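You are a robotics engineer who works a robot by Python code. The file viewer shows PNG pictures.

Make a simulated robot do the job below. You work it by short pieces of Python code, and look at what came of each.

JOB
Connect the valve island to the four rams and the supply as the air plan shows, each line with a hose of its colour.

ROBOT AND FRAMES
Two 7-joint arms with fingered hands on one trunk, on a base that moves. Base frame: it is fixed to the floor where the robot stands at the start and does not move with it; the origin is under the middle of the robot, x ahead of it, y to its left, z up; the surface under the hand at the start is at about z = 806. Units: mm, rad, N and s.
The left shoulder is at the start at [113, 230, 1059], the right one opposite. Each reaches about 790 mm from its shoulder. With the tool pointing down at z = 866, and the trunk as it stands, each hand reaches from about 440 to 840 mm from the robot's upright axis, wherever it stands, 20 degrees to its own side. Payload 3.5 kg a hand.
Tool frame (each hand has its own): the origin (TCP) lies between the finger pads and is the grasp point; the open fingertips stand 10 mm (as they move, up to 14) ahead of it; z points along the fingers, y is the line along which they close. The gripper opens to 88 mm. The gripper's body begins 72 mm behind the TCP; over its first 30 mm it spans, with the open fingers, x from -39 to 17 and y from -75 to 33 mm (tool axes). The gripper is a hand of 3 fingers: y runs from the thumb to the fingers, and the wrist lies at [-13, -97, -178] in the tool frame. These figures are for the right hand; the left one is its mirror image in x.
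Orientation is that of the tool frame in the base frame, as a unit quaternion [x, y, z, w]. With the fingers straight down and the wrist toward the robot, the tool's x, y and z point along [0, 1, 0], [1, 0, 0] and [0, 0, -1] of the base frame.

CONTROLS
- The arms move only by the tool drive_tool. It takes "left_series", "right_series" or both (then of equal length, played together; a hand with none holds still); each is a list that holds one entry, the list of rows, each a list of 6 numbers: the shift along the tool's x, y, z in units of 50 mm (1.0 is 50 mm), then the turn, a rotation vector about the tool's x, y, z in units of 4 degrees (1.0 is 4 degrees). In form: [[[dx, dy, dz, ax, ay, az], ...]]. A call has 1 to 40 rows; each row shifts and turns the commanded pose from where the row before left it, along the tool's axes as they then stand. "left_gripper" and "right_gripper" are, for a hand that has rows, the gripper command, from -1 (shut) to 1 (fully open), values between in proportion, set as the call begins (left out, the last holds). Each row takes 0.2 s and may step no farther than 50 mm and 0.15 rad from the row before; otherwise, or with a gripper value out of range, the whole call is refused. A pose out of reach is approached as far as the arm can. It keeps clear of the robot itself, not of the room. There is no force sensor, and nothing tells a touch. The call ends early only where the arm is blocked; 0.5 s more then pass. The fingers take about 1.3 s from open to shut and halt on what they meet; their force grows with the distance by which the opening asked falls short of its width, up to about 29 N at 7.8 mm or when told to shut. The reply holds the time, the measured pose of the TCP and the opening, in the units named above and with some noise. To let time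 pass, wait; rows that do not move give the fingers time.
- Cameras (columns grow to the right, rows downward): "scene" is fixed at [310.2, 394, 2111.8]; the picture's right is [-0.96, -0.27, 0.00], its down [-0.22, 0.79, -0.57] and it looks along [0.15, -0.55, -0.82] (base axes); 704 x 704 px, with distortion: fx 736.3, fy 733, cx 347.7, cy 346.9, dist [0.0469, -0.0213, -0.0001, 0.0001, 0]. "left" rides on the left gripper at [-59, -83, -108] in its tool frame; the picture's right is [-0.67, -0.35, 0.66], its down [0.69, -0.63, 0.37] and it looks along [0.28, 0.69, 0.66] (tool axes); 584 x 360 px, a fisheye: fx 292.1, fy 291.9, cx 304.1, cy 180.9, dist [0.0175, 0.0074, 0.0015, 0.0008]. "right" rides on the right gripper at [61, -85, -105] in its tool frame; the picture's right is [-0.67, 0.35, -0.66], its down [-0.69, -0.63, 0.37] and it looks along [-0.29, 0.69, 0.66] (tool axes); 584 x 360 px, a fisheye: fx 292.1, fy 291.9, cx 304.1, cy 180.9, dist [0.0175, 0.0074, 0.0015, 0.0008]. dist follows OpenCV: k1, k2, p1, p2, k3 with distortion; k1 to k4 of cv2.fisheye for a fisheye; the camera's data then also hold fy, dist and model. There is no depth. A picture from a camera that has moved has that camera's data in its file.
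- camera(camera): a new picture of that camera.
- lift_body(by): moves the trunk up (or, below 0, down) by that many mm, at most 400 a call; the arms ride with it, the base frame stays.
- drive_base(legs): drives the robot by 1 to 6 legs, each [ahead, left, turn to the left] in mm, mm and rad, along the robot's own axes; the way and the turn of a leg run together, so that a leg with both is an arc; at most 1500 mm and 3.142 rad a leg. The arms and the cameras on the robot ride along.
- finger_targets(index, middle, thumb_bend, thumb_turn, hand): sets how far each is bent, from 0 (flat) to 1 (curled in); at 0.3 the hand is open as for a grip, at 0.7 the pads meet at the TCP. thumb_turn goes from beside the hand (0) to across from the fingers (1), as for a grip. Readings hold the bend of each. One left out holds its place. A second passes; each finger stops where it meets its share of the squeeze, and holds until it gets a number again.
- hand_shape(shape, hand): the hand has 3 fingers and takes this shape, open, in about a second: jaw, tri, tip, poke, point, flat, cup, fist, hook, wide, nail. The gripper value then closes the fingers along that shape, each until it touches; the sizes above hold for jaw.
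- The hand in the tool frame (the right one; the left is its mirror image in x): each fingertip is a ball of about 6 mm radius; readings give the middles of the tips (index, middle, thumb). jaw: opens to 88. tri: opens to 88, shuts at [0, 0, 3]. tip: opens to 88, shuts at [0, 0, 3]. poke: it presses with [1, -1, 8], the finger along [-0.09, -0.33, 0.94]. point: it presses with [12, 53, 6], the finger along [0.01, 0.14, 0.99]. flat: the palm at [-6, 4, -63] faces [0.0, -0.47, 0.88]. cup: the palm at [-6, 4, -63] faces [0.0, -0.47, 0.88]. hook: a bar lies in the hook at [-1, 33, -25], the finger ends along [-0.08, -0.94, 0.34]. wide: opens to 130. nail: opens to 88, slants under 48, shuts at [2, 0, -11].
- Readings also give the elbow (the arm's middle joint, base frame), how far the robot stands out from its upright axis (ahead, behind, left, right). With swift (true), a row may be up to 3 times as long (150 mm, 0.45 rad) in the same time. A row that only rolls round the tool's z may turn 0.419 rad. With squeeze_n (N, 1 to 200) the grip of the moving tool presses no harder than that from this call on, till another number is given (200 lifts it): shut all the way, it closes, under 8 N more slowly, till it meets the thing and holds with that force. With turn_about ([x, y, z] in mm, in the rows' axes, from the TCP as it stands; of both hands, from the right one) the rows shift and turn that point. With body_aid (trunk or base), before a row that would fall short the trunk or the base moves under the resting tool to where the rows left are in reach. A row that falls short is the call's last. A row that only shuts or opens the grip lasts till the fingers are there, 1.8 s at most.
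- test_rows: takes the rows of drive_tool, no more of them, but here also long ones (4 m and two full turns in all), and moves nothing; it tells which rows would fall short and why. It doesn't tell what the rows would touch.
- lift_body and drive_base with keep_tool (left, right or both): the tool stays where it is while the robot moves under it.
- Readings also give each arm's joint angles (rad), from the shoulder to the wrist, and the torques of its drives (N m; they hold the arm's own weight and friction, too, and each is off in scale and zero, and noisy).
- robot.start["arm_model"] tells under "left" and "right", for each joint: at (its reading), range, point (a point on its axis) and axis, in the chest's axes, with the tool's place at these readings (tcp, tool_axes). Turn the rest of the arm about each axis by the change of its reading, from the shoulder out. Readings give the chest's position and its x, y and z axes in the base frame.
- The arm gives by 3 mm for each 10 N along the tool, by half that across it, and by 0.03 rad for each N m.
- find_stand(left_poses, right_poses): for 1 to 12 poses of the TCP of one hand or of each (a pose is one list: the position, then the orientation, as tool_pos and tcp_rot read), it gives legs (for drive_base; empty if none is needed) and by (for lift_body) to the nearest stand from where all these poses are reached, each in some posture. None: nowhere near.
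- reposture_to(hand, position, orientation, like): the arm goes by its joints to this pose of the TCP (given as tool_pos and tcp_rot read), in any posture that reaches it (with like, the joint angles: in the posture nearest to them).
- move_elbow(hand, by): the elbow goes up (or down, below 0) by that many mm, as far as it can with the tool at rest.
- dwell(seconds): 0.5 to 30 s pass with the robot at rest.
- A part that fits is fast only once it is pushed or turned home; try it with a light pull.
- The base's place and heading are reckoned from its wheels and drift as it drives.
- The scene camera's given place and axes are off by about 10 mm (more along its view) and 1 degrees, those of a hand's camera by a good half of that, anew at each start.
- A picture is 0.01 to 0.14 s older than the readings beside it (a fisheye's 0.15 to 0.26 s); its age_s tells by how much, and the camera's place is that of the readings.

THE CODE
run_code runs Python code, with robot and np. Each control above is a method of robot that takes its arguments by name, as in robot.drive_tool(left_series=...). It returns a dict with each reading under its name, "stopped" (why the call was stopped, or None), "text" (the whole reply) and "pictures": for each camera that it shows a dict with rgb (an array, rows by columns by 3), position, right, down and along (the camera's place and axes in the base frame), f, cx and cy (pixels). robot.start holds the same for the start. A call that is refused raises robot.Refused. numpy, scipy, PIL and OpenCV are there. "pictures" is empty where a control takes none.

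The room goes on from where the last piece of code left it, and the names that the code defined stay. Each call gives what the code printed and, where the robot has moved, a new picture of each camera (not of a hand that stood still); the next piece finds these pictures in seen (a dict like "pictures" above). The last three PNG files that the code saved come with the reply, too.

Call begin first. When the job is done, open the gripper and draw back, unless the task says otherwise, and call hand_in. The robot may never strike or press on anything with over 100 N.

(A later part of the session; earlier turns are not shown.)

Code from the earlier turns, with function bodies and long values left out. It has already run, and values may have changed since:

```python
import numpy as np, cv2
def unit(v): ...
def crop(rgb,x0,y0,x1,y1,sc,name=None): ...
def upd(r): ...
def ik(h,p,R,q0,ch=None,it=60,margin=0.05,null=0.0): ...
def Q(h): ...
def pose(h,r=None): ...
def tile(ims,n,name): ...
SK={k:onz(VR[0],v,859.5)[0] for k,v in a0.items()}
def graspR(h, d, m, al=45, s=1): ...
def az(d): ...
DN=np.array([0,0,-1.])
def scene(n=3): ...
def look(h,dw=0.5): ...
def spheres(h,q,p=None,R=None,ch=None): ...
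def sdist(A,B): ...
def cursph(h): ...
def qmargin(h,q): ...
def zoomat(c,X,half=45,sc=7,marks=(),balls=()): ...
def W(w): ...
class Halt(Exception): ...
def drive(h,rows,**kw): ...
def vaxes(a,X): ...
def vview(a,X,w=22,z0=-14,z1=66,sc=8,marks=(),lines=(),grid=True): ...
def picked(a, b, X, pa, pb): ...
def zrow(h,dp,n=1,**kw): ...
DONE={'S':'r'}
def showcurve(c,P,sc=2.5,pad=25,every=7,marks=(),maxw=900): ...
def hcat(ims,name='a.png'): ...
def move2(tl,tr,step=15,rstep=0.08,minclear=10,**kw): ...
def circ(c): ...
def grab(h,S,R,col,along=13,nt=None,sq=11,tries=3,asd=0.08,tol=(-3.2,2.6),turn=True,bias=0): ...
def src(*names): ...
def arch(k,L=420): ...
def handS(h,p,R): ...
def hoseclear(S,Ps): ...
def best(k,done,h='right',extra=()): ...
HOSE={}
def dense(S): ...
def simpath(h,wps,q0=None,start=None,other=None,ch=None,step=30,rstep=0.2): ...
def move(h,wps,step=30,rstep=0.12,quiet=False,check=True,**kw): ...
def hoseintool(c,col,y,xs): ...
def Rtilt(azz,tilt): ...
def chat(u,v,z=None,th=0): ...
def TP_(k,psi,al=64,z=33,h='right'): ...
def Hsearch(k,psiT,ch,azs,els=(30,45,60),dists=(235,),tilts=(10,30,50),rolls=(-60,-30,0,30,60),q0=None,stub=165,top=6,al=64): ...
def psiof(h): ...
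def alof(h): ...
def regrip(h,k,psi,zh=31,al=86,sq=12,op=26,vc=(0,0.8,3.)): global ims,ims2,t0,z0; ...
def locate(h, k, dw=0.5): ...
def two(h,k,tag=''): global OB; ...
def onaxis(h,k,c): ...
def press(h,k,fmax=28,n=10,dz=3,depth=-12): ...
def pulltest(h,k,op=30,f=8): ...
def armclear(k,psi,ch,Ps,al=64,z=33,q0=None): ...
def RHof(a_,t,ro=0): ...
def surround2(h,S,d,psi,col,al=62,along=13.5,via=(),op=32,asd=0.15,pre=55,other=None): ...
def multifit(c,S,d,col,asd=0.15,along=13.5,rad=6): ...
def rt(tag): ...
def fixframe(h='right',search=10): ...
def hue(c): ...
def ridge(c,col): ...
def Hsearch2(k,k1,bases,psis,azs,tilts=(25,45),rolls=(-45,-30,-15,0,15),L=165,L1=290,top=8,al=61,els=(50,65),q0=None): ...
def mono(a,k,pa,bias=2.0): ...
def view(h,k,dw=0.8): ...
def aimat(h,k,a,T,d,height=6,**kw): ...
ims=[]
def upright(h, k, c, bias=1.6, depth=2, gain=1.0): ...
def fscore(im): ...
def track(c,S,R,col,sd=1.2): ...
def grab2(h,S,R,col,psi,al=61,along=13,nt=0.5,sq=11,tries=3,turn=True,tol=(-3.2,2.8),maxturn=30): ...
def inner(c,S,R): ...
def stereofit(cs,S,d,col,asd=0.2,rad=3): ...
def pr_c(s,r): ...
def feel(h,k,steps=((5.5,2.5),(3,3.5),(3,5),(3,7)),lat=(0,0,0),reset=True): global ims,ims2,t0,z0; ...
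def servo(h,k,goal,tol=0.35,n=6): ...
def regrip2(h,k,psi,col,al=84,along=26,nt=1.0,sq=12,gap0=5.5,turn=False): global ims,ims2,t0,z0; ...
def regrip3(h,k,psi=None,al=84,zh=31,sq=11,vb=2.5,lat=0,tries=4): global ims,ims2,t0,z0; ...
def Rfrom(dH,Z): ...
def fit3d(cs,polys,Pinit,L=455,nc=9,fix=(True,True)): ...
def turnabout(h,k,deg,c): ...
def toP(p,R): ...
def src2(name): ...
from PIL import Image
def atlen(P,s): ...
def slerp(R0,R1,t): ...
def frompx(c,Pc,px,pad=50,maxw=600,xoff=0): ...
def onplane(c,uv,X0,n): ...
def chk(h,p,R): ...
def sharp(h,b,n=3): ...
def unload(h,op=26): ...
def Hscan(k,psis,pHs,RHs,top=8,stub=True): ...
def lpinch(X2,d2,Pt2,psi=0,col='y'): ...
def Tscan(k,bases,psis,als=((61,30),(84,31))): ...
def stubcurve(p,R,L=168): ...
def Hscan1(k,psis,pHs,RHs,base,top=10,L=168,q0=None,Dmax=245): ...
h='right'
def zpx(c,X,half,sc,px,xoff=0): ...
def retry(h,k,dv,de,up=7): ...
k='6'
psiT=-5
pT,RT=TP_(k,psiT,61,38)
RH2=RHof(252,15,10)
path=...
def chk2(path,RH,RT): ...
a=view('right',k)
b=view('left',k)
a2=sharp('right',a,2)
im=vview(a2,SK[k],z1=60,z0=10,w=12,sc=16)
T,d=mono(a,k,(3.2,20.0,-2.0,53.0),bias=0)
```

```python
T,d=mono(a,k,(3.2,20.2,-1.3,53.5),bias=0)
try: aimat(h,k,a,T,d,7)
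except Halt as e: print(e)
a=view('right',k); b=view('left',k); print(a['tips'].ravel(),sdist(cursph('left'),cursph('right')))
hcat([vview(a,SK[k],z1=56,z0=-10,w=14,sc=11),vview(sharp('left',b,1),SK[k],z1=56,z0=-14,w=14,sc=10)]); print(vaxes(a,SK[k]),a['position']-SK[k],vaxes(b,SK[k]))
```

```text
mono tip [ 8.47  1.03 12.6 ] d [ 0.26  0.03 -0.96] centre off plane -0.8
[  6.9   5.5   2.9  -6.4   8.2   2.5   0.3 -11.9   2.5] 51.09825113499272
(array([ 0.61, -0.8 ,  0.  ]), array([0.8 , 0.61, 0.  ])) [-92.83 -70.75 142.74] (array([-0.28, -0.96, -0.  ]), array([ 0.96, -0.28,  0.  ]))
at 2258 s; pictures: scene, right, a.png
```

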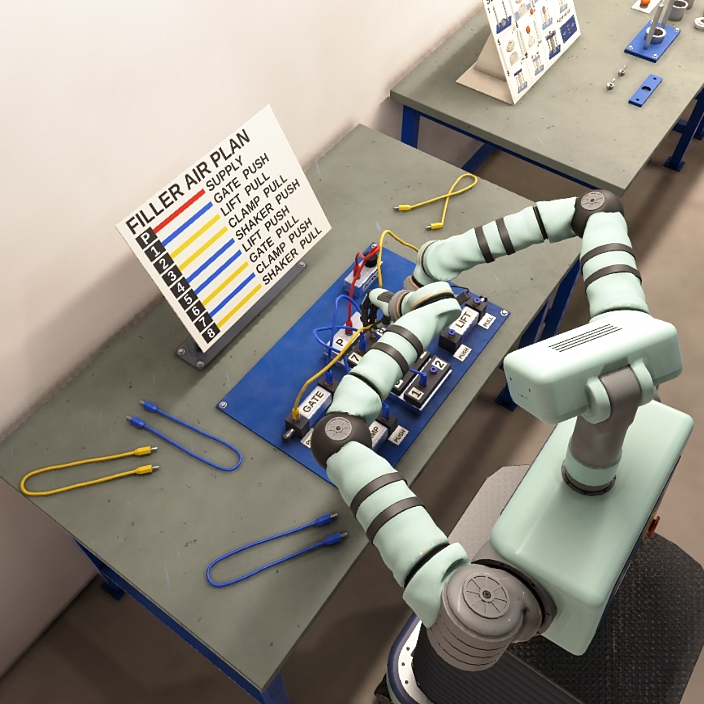

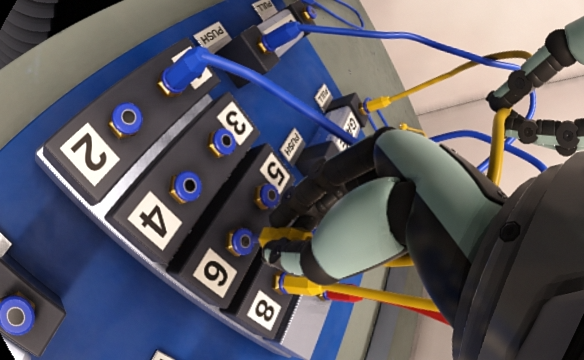

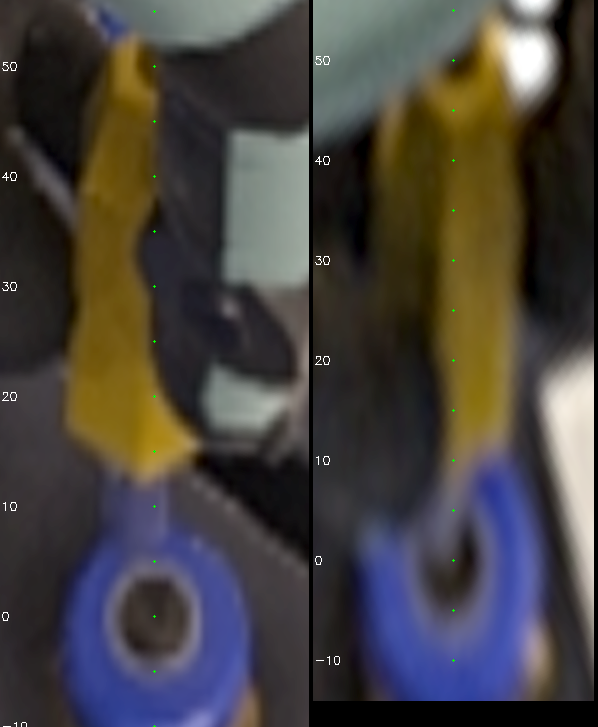

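```python
T,d=picked(a,b,SK[k],(-1.7,9.3,0.7,50.5),(-1.2,5.8,0.3,50)); print(T-SK[k],d)
Tm,dm=mono(a,k,(-1.7,9.3,0.7,50.5),bias=0)
aimat(h,k,a,T,unit(d+dm),6)
a=view('right',k); b=view('left',k); print(a['tips'].ravel())
hcat([vview(a,SK[k],z1=56,z0=-10,w=14,sc=11),vview(sharp('left',b,1),SK[k],z1=56,z0=-14,w=14,sc=10)])
```

```text
[-1.05  1.7   6.08] [-0.03  0.05 -1.  ]
mono tip [-1.59  1.12  7.17] d [-0.04  0.04 -1.  ] centre off plane 0.1
[  7.2   6.8   2.9  -8.1  10.5   3.9   0.2 -11.3   2.4]
at 2263 s; pictures: scene, a.png
```

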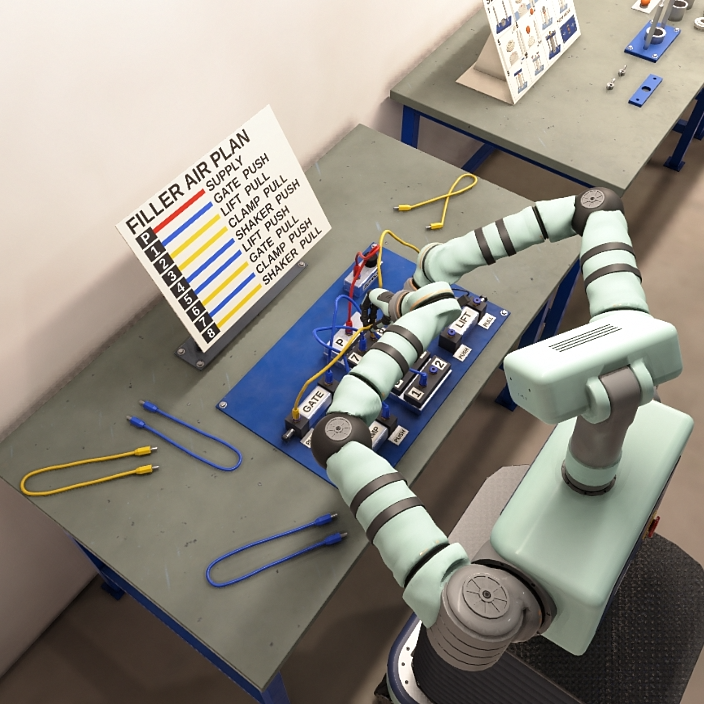

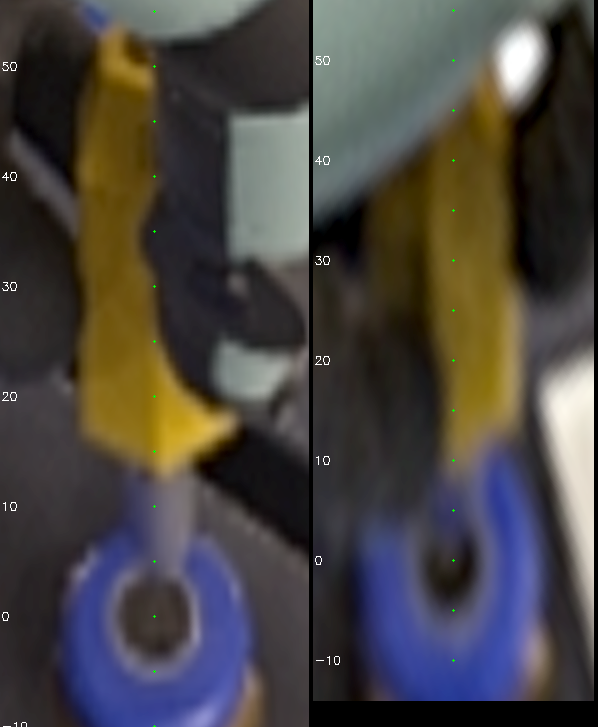

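```python
c,F=feel(h,k,lat=(-0.3,0.2,0))
```

```text
dp [ 0.49 -0.46 -6.1 ] F [ 0.4  0.8 -0.3] [  5.8   7.7 -11.4]
dp [ 0.54 -0.01 -9.  ] F [ 0.2  0.2 -0.1] [  5.8   7.7 -11.6]
dp [  1.49   0.87 -11.  ] F [1.1 0.6 0.6] [  5.8   7.6 -11.4]
dp [ -0.51   1.09 -13.3 ] F [-0.1 -0.4  4.2] [  3.8   7.7 -11.4]
at 2273 s; pictures: scene, right, a.png
```

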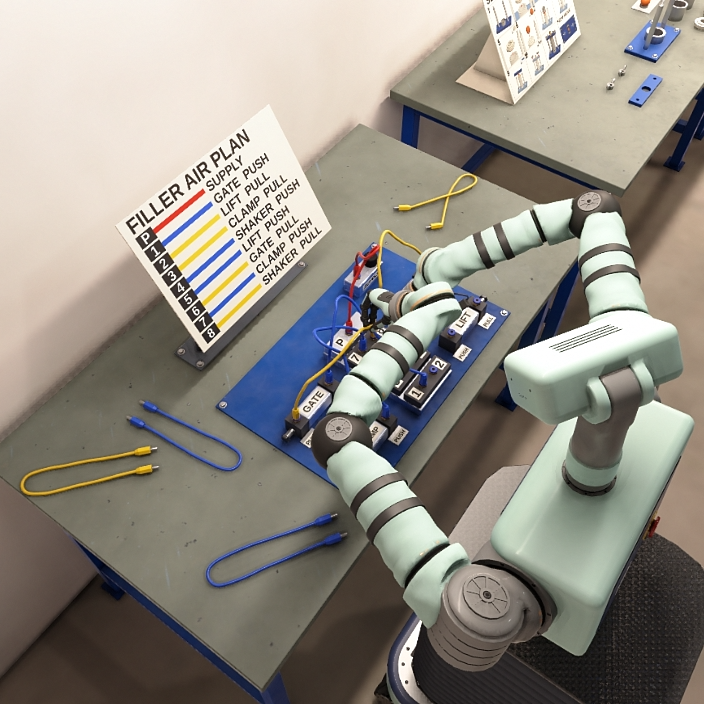

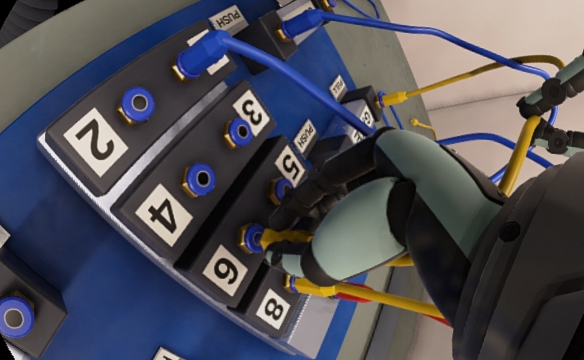

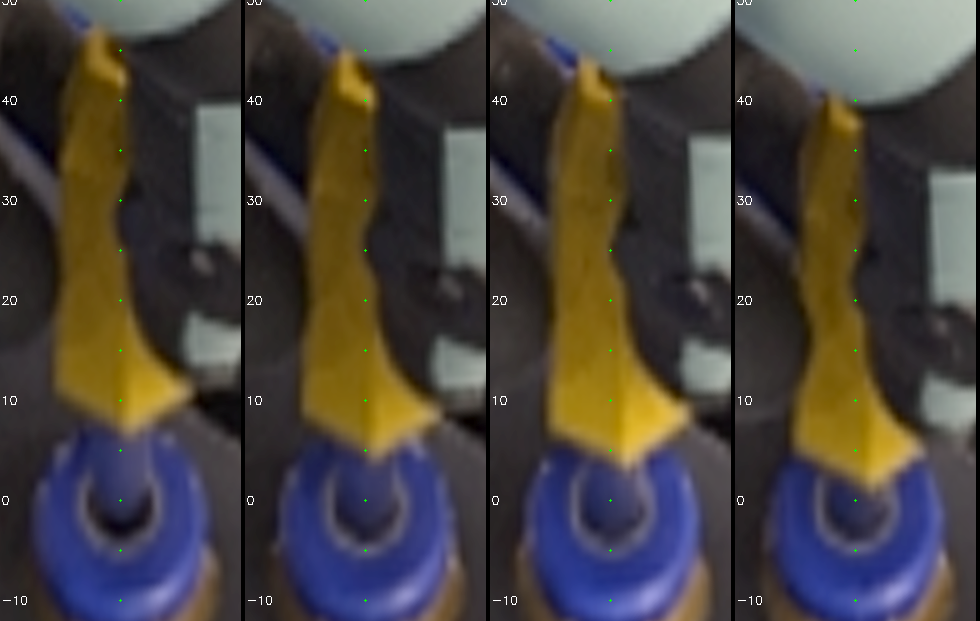

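```python
c,F=feel(h,k,steps=((2,6.5),(2,6.5),(1.5,7)),reset=False)
```

```text
dp [ -0.42   1.13 -16.5 ] F [ 0.5 -0.2  3.1] [  3.8   7.7 -11.4]
dp [ -1.69   1.4  -17.3 ] F [-0.5 -0.5  5.8] [  2.9   7.7 -11.9]
dp [ -0.03   0.95 -18.1 ] F [-0.4 -0.4  6.6] [  4.2   7.7 -11.9]
at 2276 s; pictures: scene, right, a.png
```

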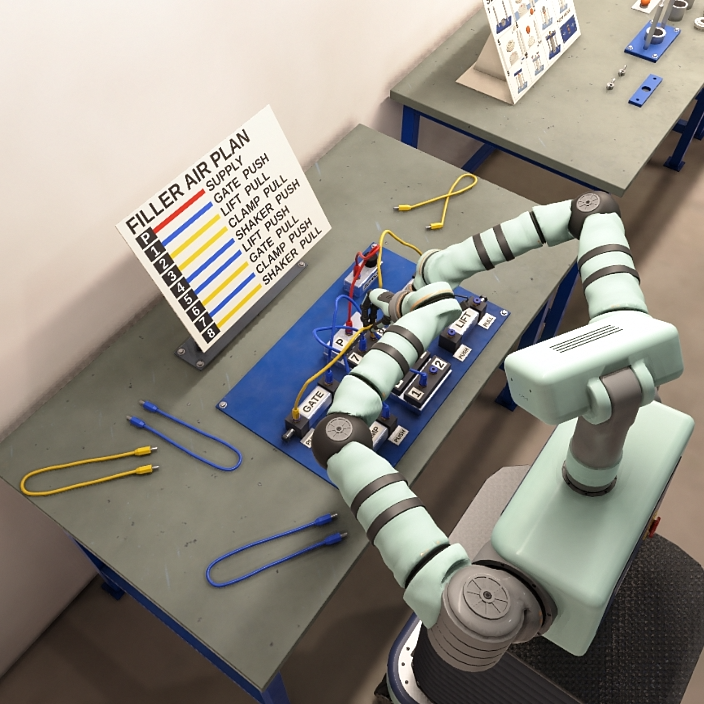

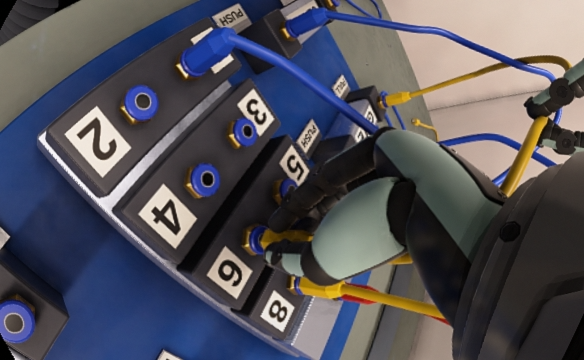

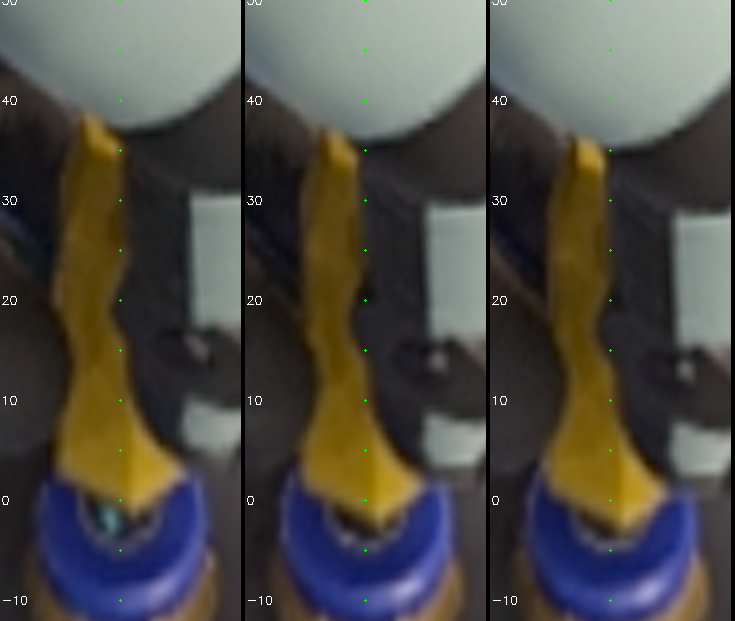

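```python
c=unload(h); SL=cursph('left')
for ps,al in [(-5,84),(-15,84),(-25,84)]:
    p_,R_=TP_(k,ps,al,31); q=ik('right',p_,R_,Q('right'),it=40,null=0.1)[0]; S_=spheres('right',q,p_,R_)
    print(ps,al,'m %.2f other %.0f'%(qmargin('right',q),sdist(S_,SL)),{kk:round(hoseclear(dense(S_),[v])) for kk,v in HOSE.items()})
hcat([vview(c,SK[k],z1=48,z0=-16,w=16,sc=9)])
```

```text
-5 84 m 0.47 other 56 {'8': 7, 'P': 78, '1': 12, '7': 30}
-15 84 m 0.60 other 55 {'8': 20, 'P': 74, '1': 13, '7': 25}
-25 84 m 0.69 other 54 {'8': 27, 'P': 69, '1': 14, '7': 20}
at 2279 s; pictures: scene, right, a.png
```

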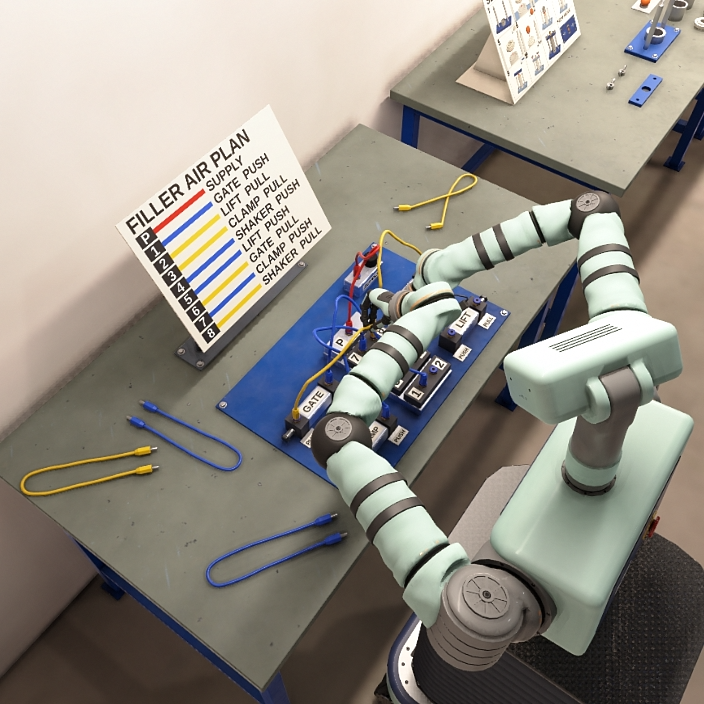

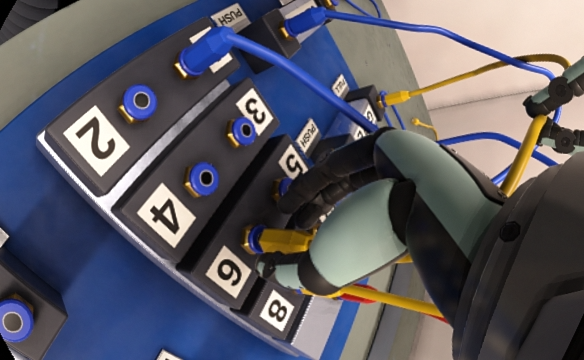

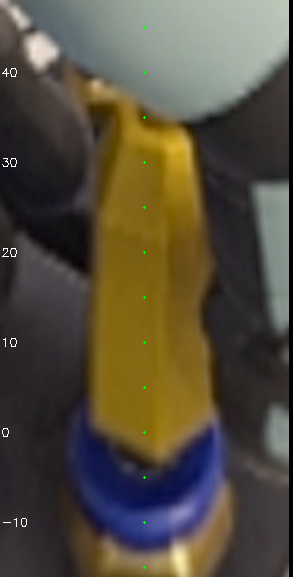

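```python
c,F=regrip3(h,k,-15,al=84,zh=30.5,sq=12,vb=2.3); tile(ims,len(ims),'a.png')
```

```text
shut dp [-0.22  0.02  1.  ] F [-0.8  1.   1.8] [  8.3   1.    2.4  -6.7   4.4   2.6  -0.8 -13.1   1.8]
at 2285 s; pictures: scene, right, a.png
```

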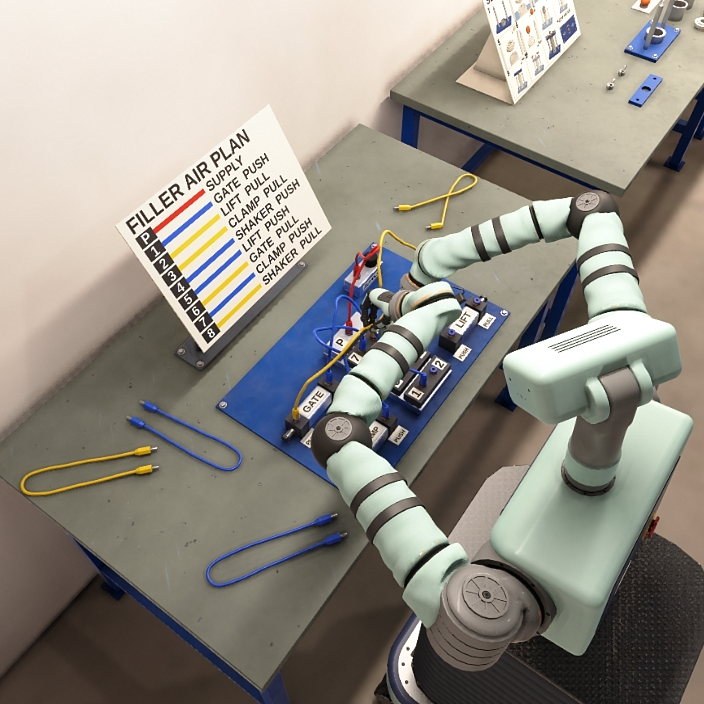

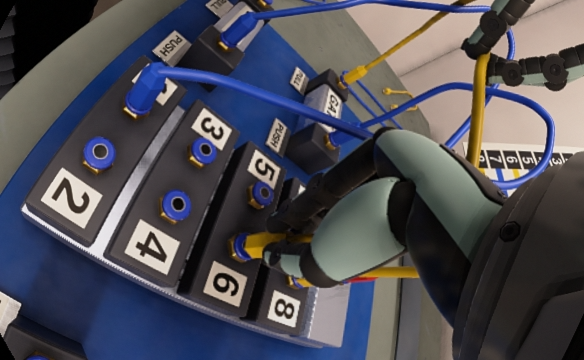

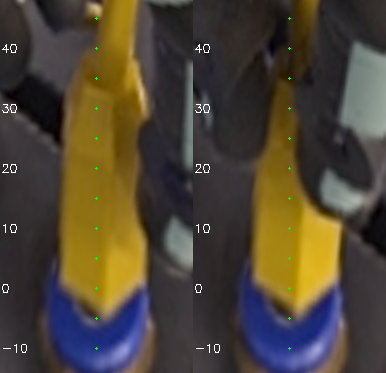

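```python
drive(h,[[0]*6]*2,grip=W(26)); c,F=regrip3(h,k,-15,al=84,zh=30.5,sq=12,vb=3.0,lat=1.3); hcat([vview(c,SK[k],z1=48,z0=-16,w=16,sc=9)]+ims); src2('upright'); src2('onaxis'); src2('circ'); print(c['fp']+c['fR']@circ(c)-SK[k])
```

```text
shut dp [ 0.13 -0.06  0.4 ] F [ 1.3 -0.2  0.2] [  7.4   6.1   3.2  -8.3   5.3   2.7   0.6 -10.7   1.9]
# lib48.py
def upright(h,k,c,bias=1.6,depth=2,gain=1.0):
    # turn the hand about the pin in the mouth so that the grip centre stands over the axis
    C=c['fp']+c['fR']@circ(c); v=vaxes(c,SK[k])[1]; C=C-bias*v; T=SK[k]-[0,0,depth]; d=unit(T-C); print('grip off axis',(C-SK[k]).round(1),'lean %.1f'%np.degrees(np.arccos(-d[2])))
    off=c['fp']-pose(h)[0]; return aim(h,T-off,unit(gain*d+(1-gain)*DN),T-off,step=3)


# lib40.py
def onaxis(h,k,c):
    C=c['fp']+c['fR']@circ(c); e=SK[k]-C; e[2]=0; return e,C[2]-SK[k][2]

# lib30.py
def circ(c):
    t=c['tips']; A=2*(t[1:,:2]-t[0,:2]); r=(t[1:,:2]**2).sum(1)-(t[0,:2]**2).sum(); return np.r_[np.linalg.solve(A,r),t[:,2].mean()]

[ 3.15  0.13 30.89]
at 2294 s; pictures: scene, right, a.png
```

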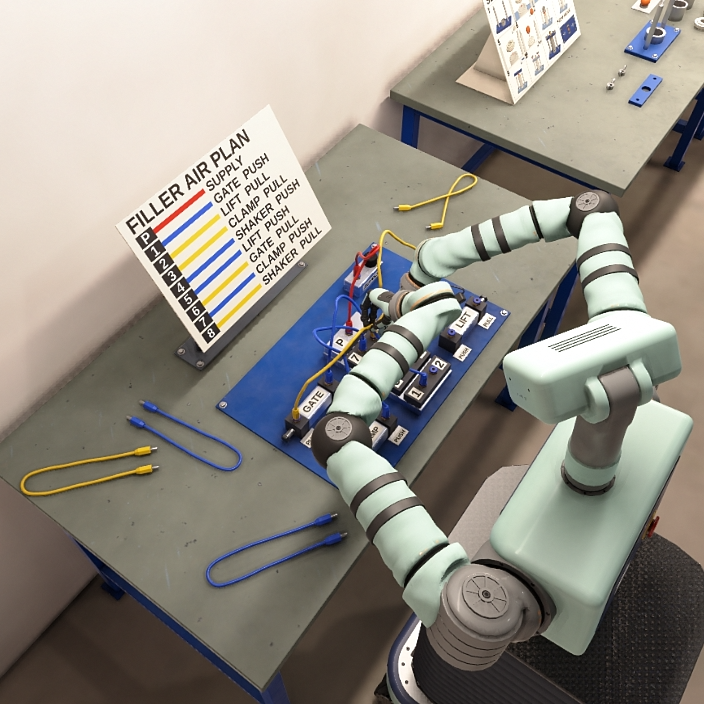

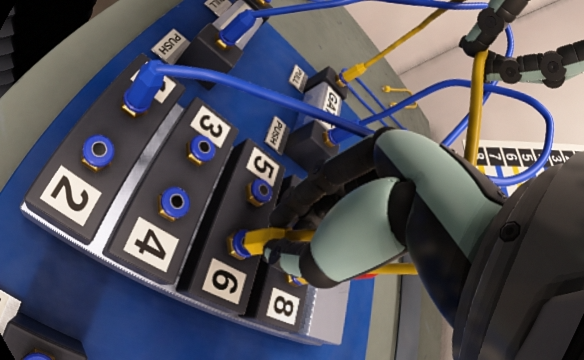

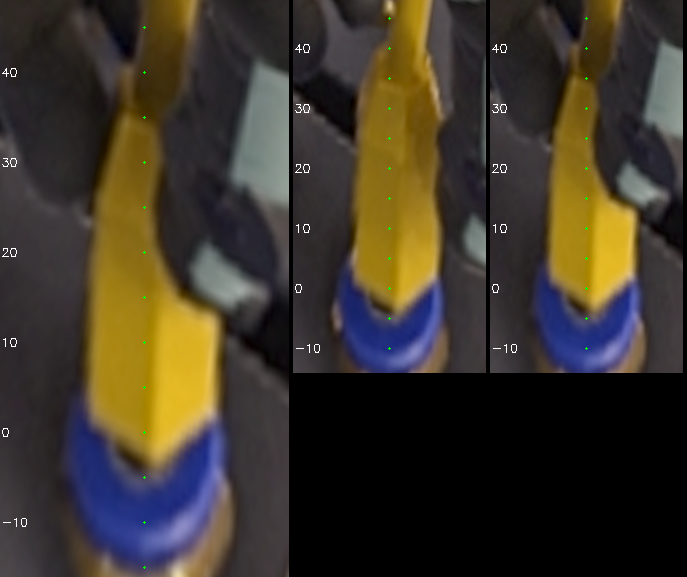

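```python
e,v=vaxes(c,SK[k]); zrow(h,-1.4*e-0.3*v,1); c,F=two(h,k,'straight'); c,F=press(h,k,fmax=22); hcat(ims[-3:])
```

```text
straight dp [-1.3 -0.8  0.7] F [ 2.3 -0.7  1. ] [  7.4   6.1   3.2  -7.    5.8   3.7   0.8 -11.4   1.7]
press ['-0.5/8N(1,-2)', '-0.9/13N(1,-1)', '-1.9/17N(1,-2)', '-2.4/20N(1,-1)', '-8.7/18N(-1,-1)', '-9.1/24N(-2,-2)']
pressed dp [-1.51  0.62 -9.1 ] F [-2.  -1.4 23.8] [  7.4   6.1   3.2  -7.    5.8   3.7  -1.2 -12.6   1.4]
at 2302 s; pictures: scene, right, a.png
```

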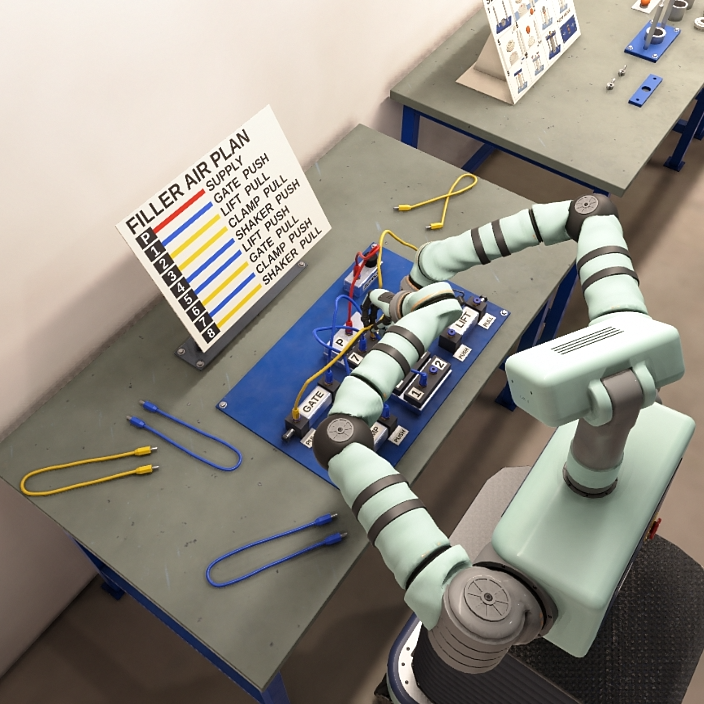

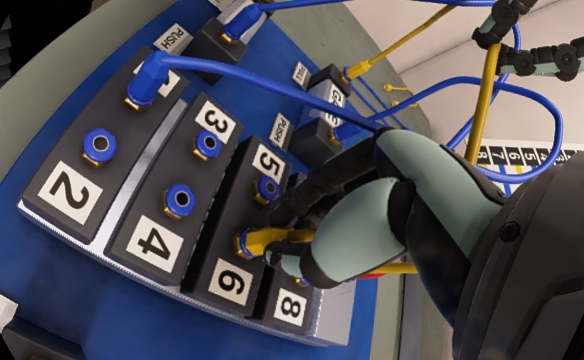

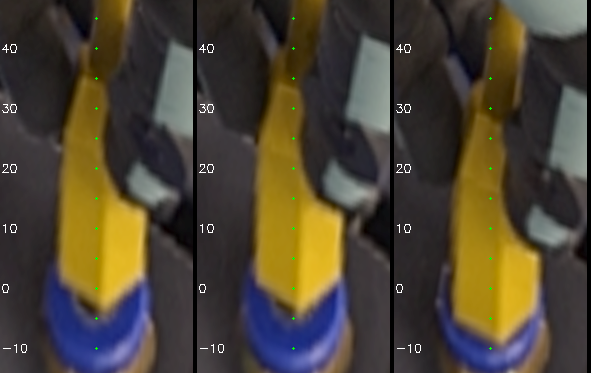

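```python
c,F=pulltest(h,k,f=6)
p,R=pose(h); m=az(-15); RL=graspR(h,DN,az(-5),50,1)
move(h,[(p+[0,0,8]-20*m+[0,-4,0],R),(SK[k]+[-42,-14,48],slerp(R,RL,0.7)),(SK[k]+[-55,-35,50],RL)],step=8,check='soft')
c=locate(h,k,0.8); print(c['position']-SK[k]); hcat([vview(c,SK[kk],z1=40,z0=-16,w=13,sc=11) for kk in ('6','8','7','1')])
```

```text
pull ['-5.4N', '2.6/-4.0N', '2.8/-5.9N']
pull dp [-0.25 -1.91 -3.5 ] F [ 2.9 -1.1 -5.3] [  9.1   6.2   3.6  -5.8   4.9   4.    1.8 -10.7   2. ]
open dp [-0.66 -1.95 -4.1 ] F [ 0.  -1.7  0.2] [  6.6  20.6   3.   -7.4  20.8   2.2   0.5 -22.4   2. ]
right at [551.69 -64.   910.9 ] err [ 1.08  0.19 -0.76] rot 0.3 w 30.7 margin 0.29
[-181.93 -109.99  102.85]
at 2313 s; pictures: scene, right, a.png
```

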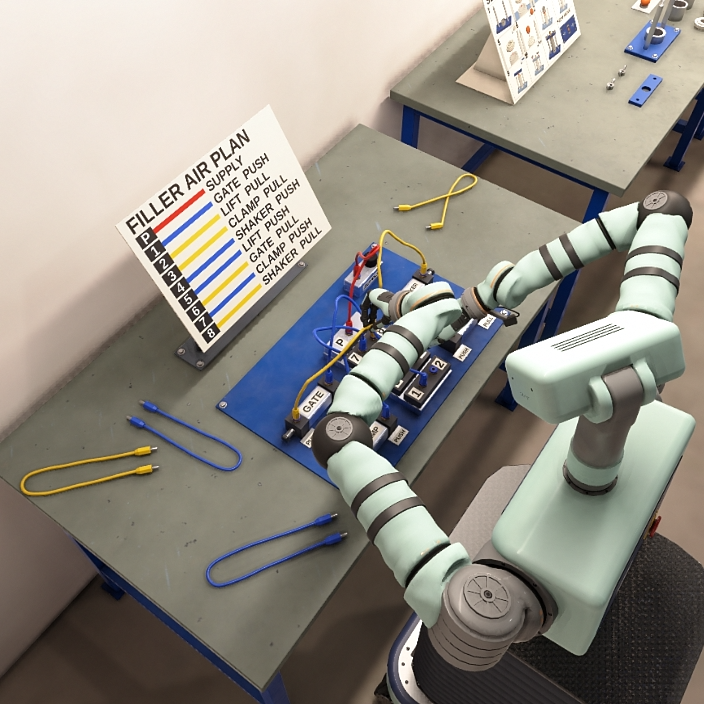

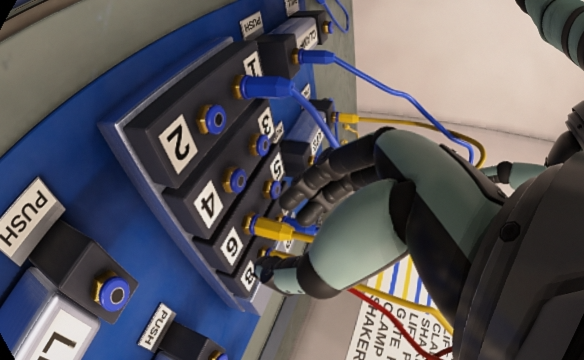

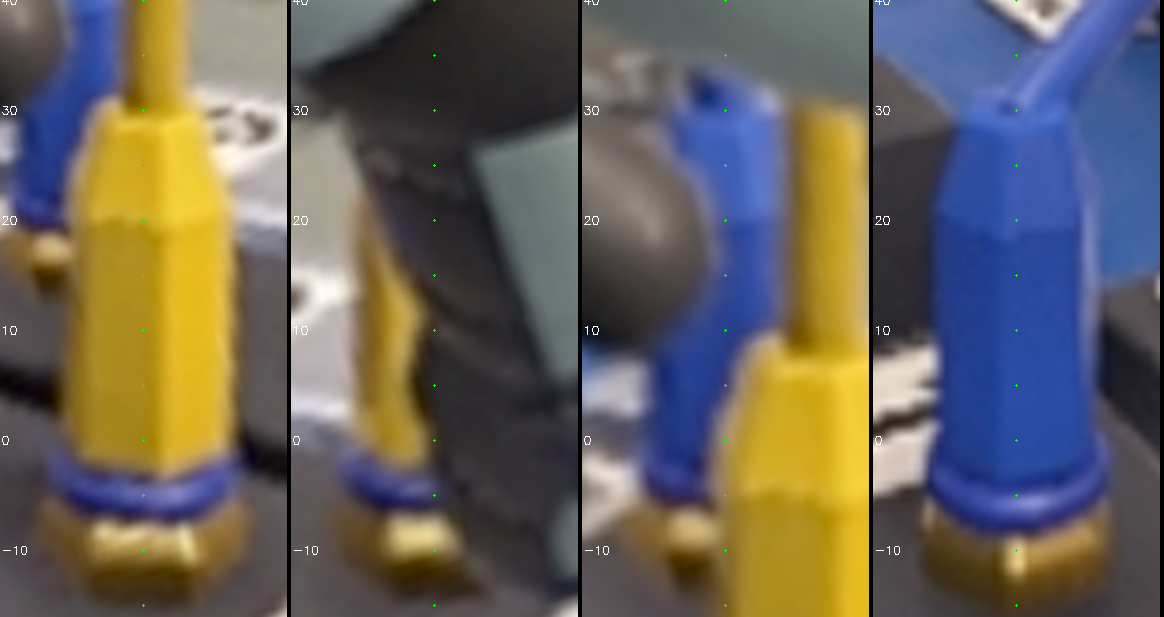

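```python
DONE['6']='y'
RT=graspR('right',DN,az(0),61,1)
move('right',[(np.array([545,-90,960.]),RT),(np.array([560,-140,1050.]),RT)],step=15)
move('left',[(np.array([622,50,1028.]),RH2)],step=6)
drive('left',[[0]*6]*2,grip=W(36),squeeze_n=200); upd(robot.dwell(seconds=1.0))
p,R=pose('left'); move('left',[(p-50*R[:,2],R),(np.array([600,120,1150.]),R),(np.array([620,380,1150.]),RHof(200,25,0))],step=20)
upd(robot.dwell(seconds=1.5)); a=locate('right','6'); b=look('left'); s=scene(2)
crop(s['rgb'],270,270,450,450,5.5,'a.png')
Image.fromarray(cv2.resize(a['rgb'],None,fx=2,fy=2,interpolation=cv2.INTER_CUBIC)).save('b.png')
Image.fromarray(cv2.resize(b['rgb'],None,fx=2,fy=2,interpolation=cv2.INTER_CUBIC)).save('c.png')
```

```text
right at [ 557.71 -139.61 1050.5 ] err [-2.29  0.39  0.5 ] rot 0.3 w 30.7 margin 0.47
left at [ 621.81   50.47 1029.2 ] err [-0.19  0.47  1.2 ] rot 0.3 w 0.3 margin 0.47
left at [ 620.79  379.9  1148.6 ] err [ 0.79 -0.1  -1.4 ] rot 0.4 w 35.3 margin 0.57
at 2329 s; pictures: scene, right, left, a.png, b.png, c.png
```

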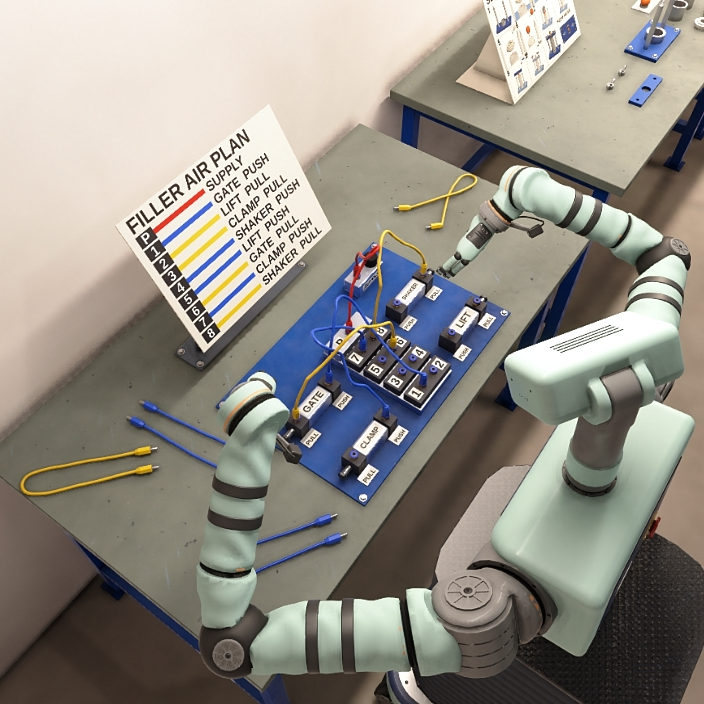

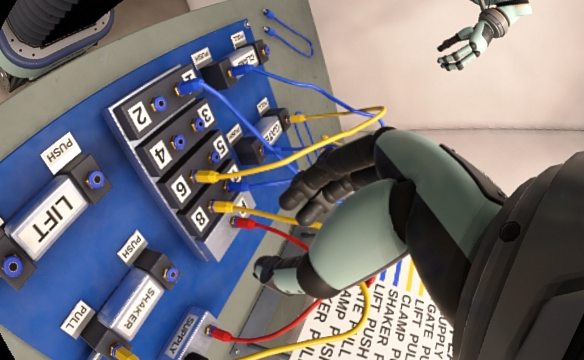

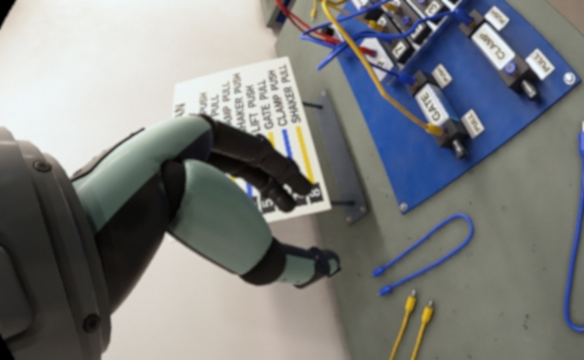

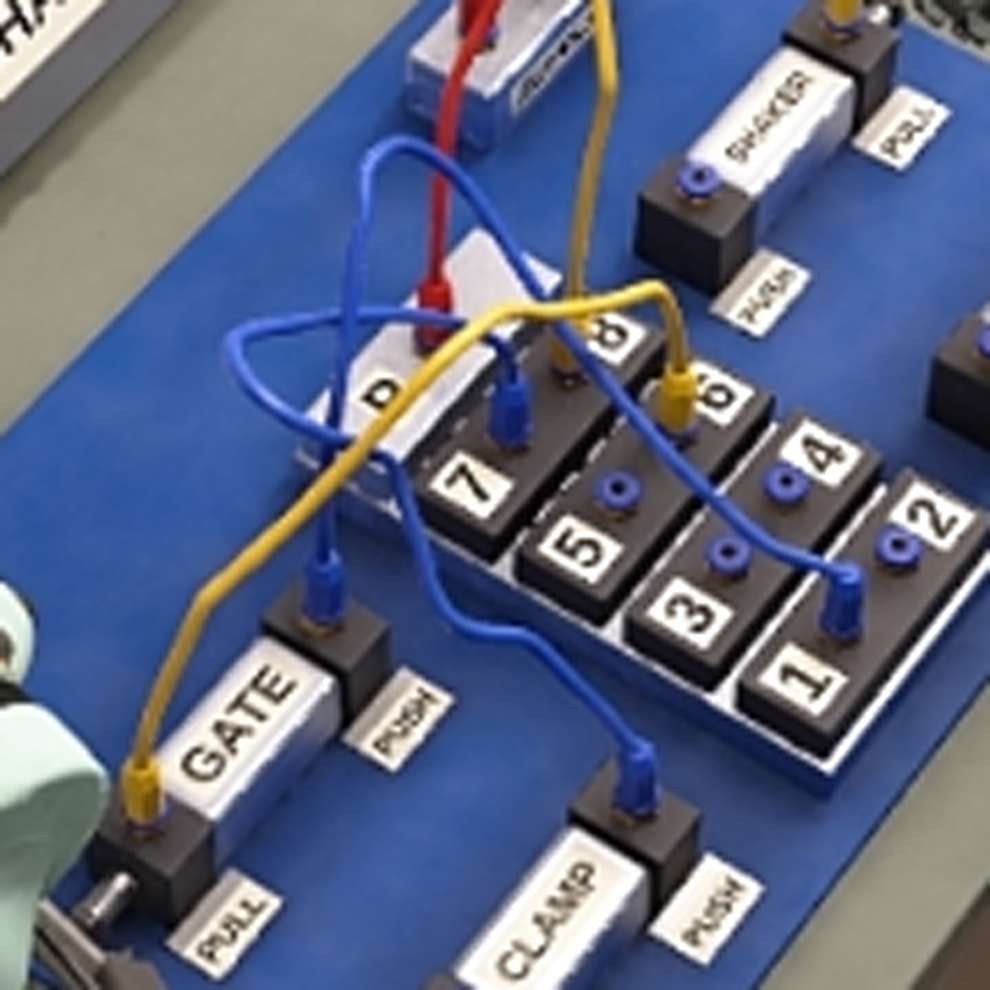

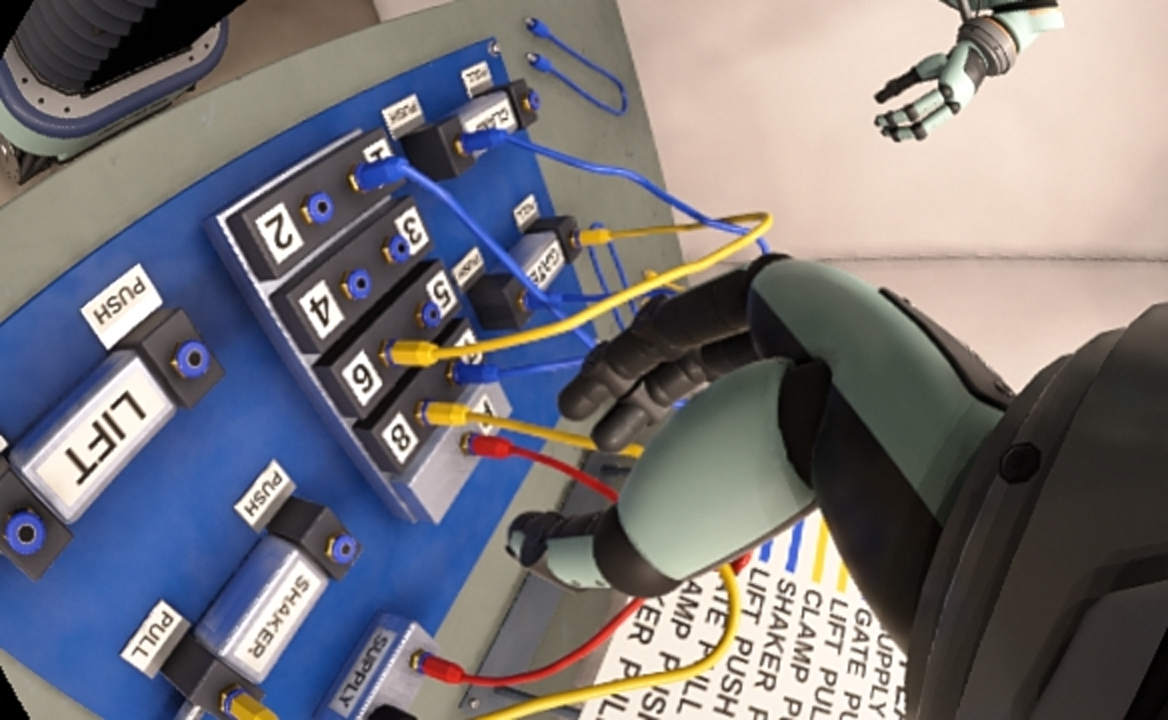

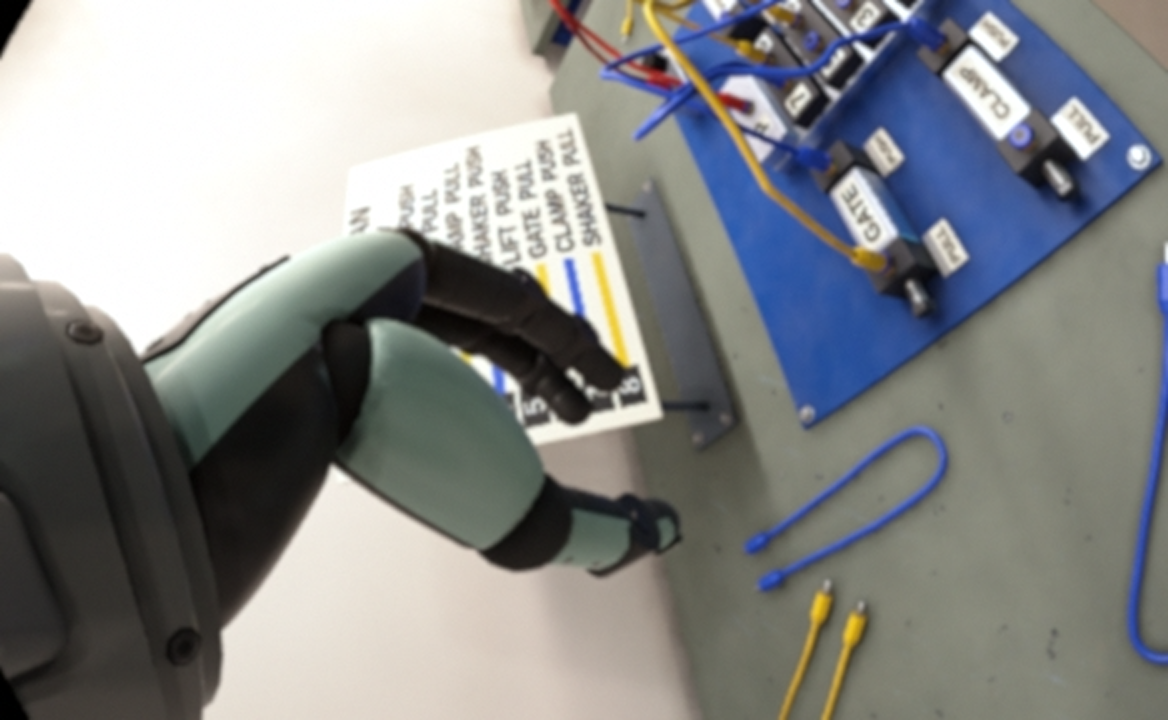

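```python
ps=np.array([(680,372),(672,325),(660,290),(625,298),(570,312),(505,310),(460,345),(410,395),(350,460),(280,530),(205,600),(175,670),(143,765)])/5.5+[270,270]-0.41
pr=np.array([(437,352),(500,343),(570,322),(630,292),(690,270),(745,243),(770,220),(745,218),(690,227),(610,236)])/2-0.25
pl=np.array([(853,255),(810,222),(765,185),(735,130),(700,80),(665,40),(648,10)])/2-0.25
P=fit3d([s,a,b],[ps,pr,pl],[SK['6']+[0,0,30],(606,-10,970),(615,60,1040),(625,140,1045),(645,200,980),SK['Gl']+[0,0,30]])
print(P[::6].round(0)); HOSE['6']=P
hcat([showcurve(s,P,maxw=500),showcurve(a,P,maxw=500),showcurve(b,P,maxw=500)])
Tscan('5',[(80,60)],(-70,-50,-30,-10,10,30))
Tscan('3',[(60,60)],(-70,-50,-30,-10,10,30))
Tscan('Cl',[(60,130)],(-70,-50,-30,-10))
Tscan('Ls',[(60,-60)],(-50,-30,-10,10))
Tscan('Ss',[(80,-60)],(-50,-30,-10,10))
Tscan('4',[(60,60)],(-50,-30,-10,10))
```

```text
fit3d rms px 0.5 length 461
[[ 606.  -29.  892.]
 [ 606.  -24.  922.]
 [ 606.  -14.  952.]
 [ 606.    4.  976.]
 [ 610.   30.  993.]
 [ 611.   50. 1016.]
 [ 608.   66. 1043.]
 [ 607.   92. 1060.]
 [ 612.  120. 1058.]
 [ 622.  143. 1040.]
 [ 631.  160. 1016.]
 [ 643.  180.  995.]
 [ 655.  200.  974.]
 [ 660.  211.  945.]
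 [ 664.  218.  914.]]
5 (80, 60)  | -70: m0.78 1:-9 m0.71 6:-16 | -50: m0.65 1:-8 m0.72 1:-18 | -30: m0.61 1:-8 m0.80 1:-20 | -10: m0.65 1:-9 m0.94 6:-22 | 10: m0.77 1:-7 m0.83 6:-22 | 30: m0.85 6:-11 m0.64 8:-34
3 (60, 60)  | -70: m0.67 1:-2 m0.59 1:-1 | -50: m0.54 1:-4 m0.60 1:-6 | -30: m0.50 1:-2 m0.67 1:-6 | -10: m0.53 1:-1 m0.79 1:-4 | 10: m0.64 1:-1 m0.85 1:-2 | 30: m0.81 1:-2 m0.64 1:-1
Cl (60, 130)  | -70: m0.50 7:91 m0.70 7:71 | -50: m0.63 7:84 m0.79 7:66 | -30: m0.75 7:78 m0.84 7:54 | -10: m0.72 7:75 m0.85 7:40
Ls (60, -60)  | -50: m0.39 6:82 m0.44 6:85 | -30: m0.35 6:86 m0.51 6:84 | -10: m0.38 1:91 m0.63 6:88 | 10: m0.49 1:93 m0.78 8:73
Ss (80, -60)  | -50: m0.85 8:43 m0.97 8:3 | -30: m0.83 8:37 m1.08 8:-16 | -10: m0.89 8:18 m0.99 8:-35 | 10: m1.04 8:-6 m0.82 8:-35
4 (60, 60)  | -50: m0.47 1:12 m0.55 6:9 | -30: m0.44 1:7 m0.63 1:13 | -10: m0.49 1:5 m0.76 1:8 | 10: m0.61 1:6 m0.80 1:6
at 2329 s; pictures: a.png
```

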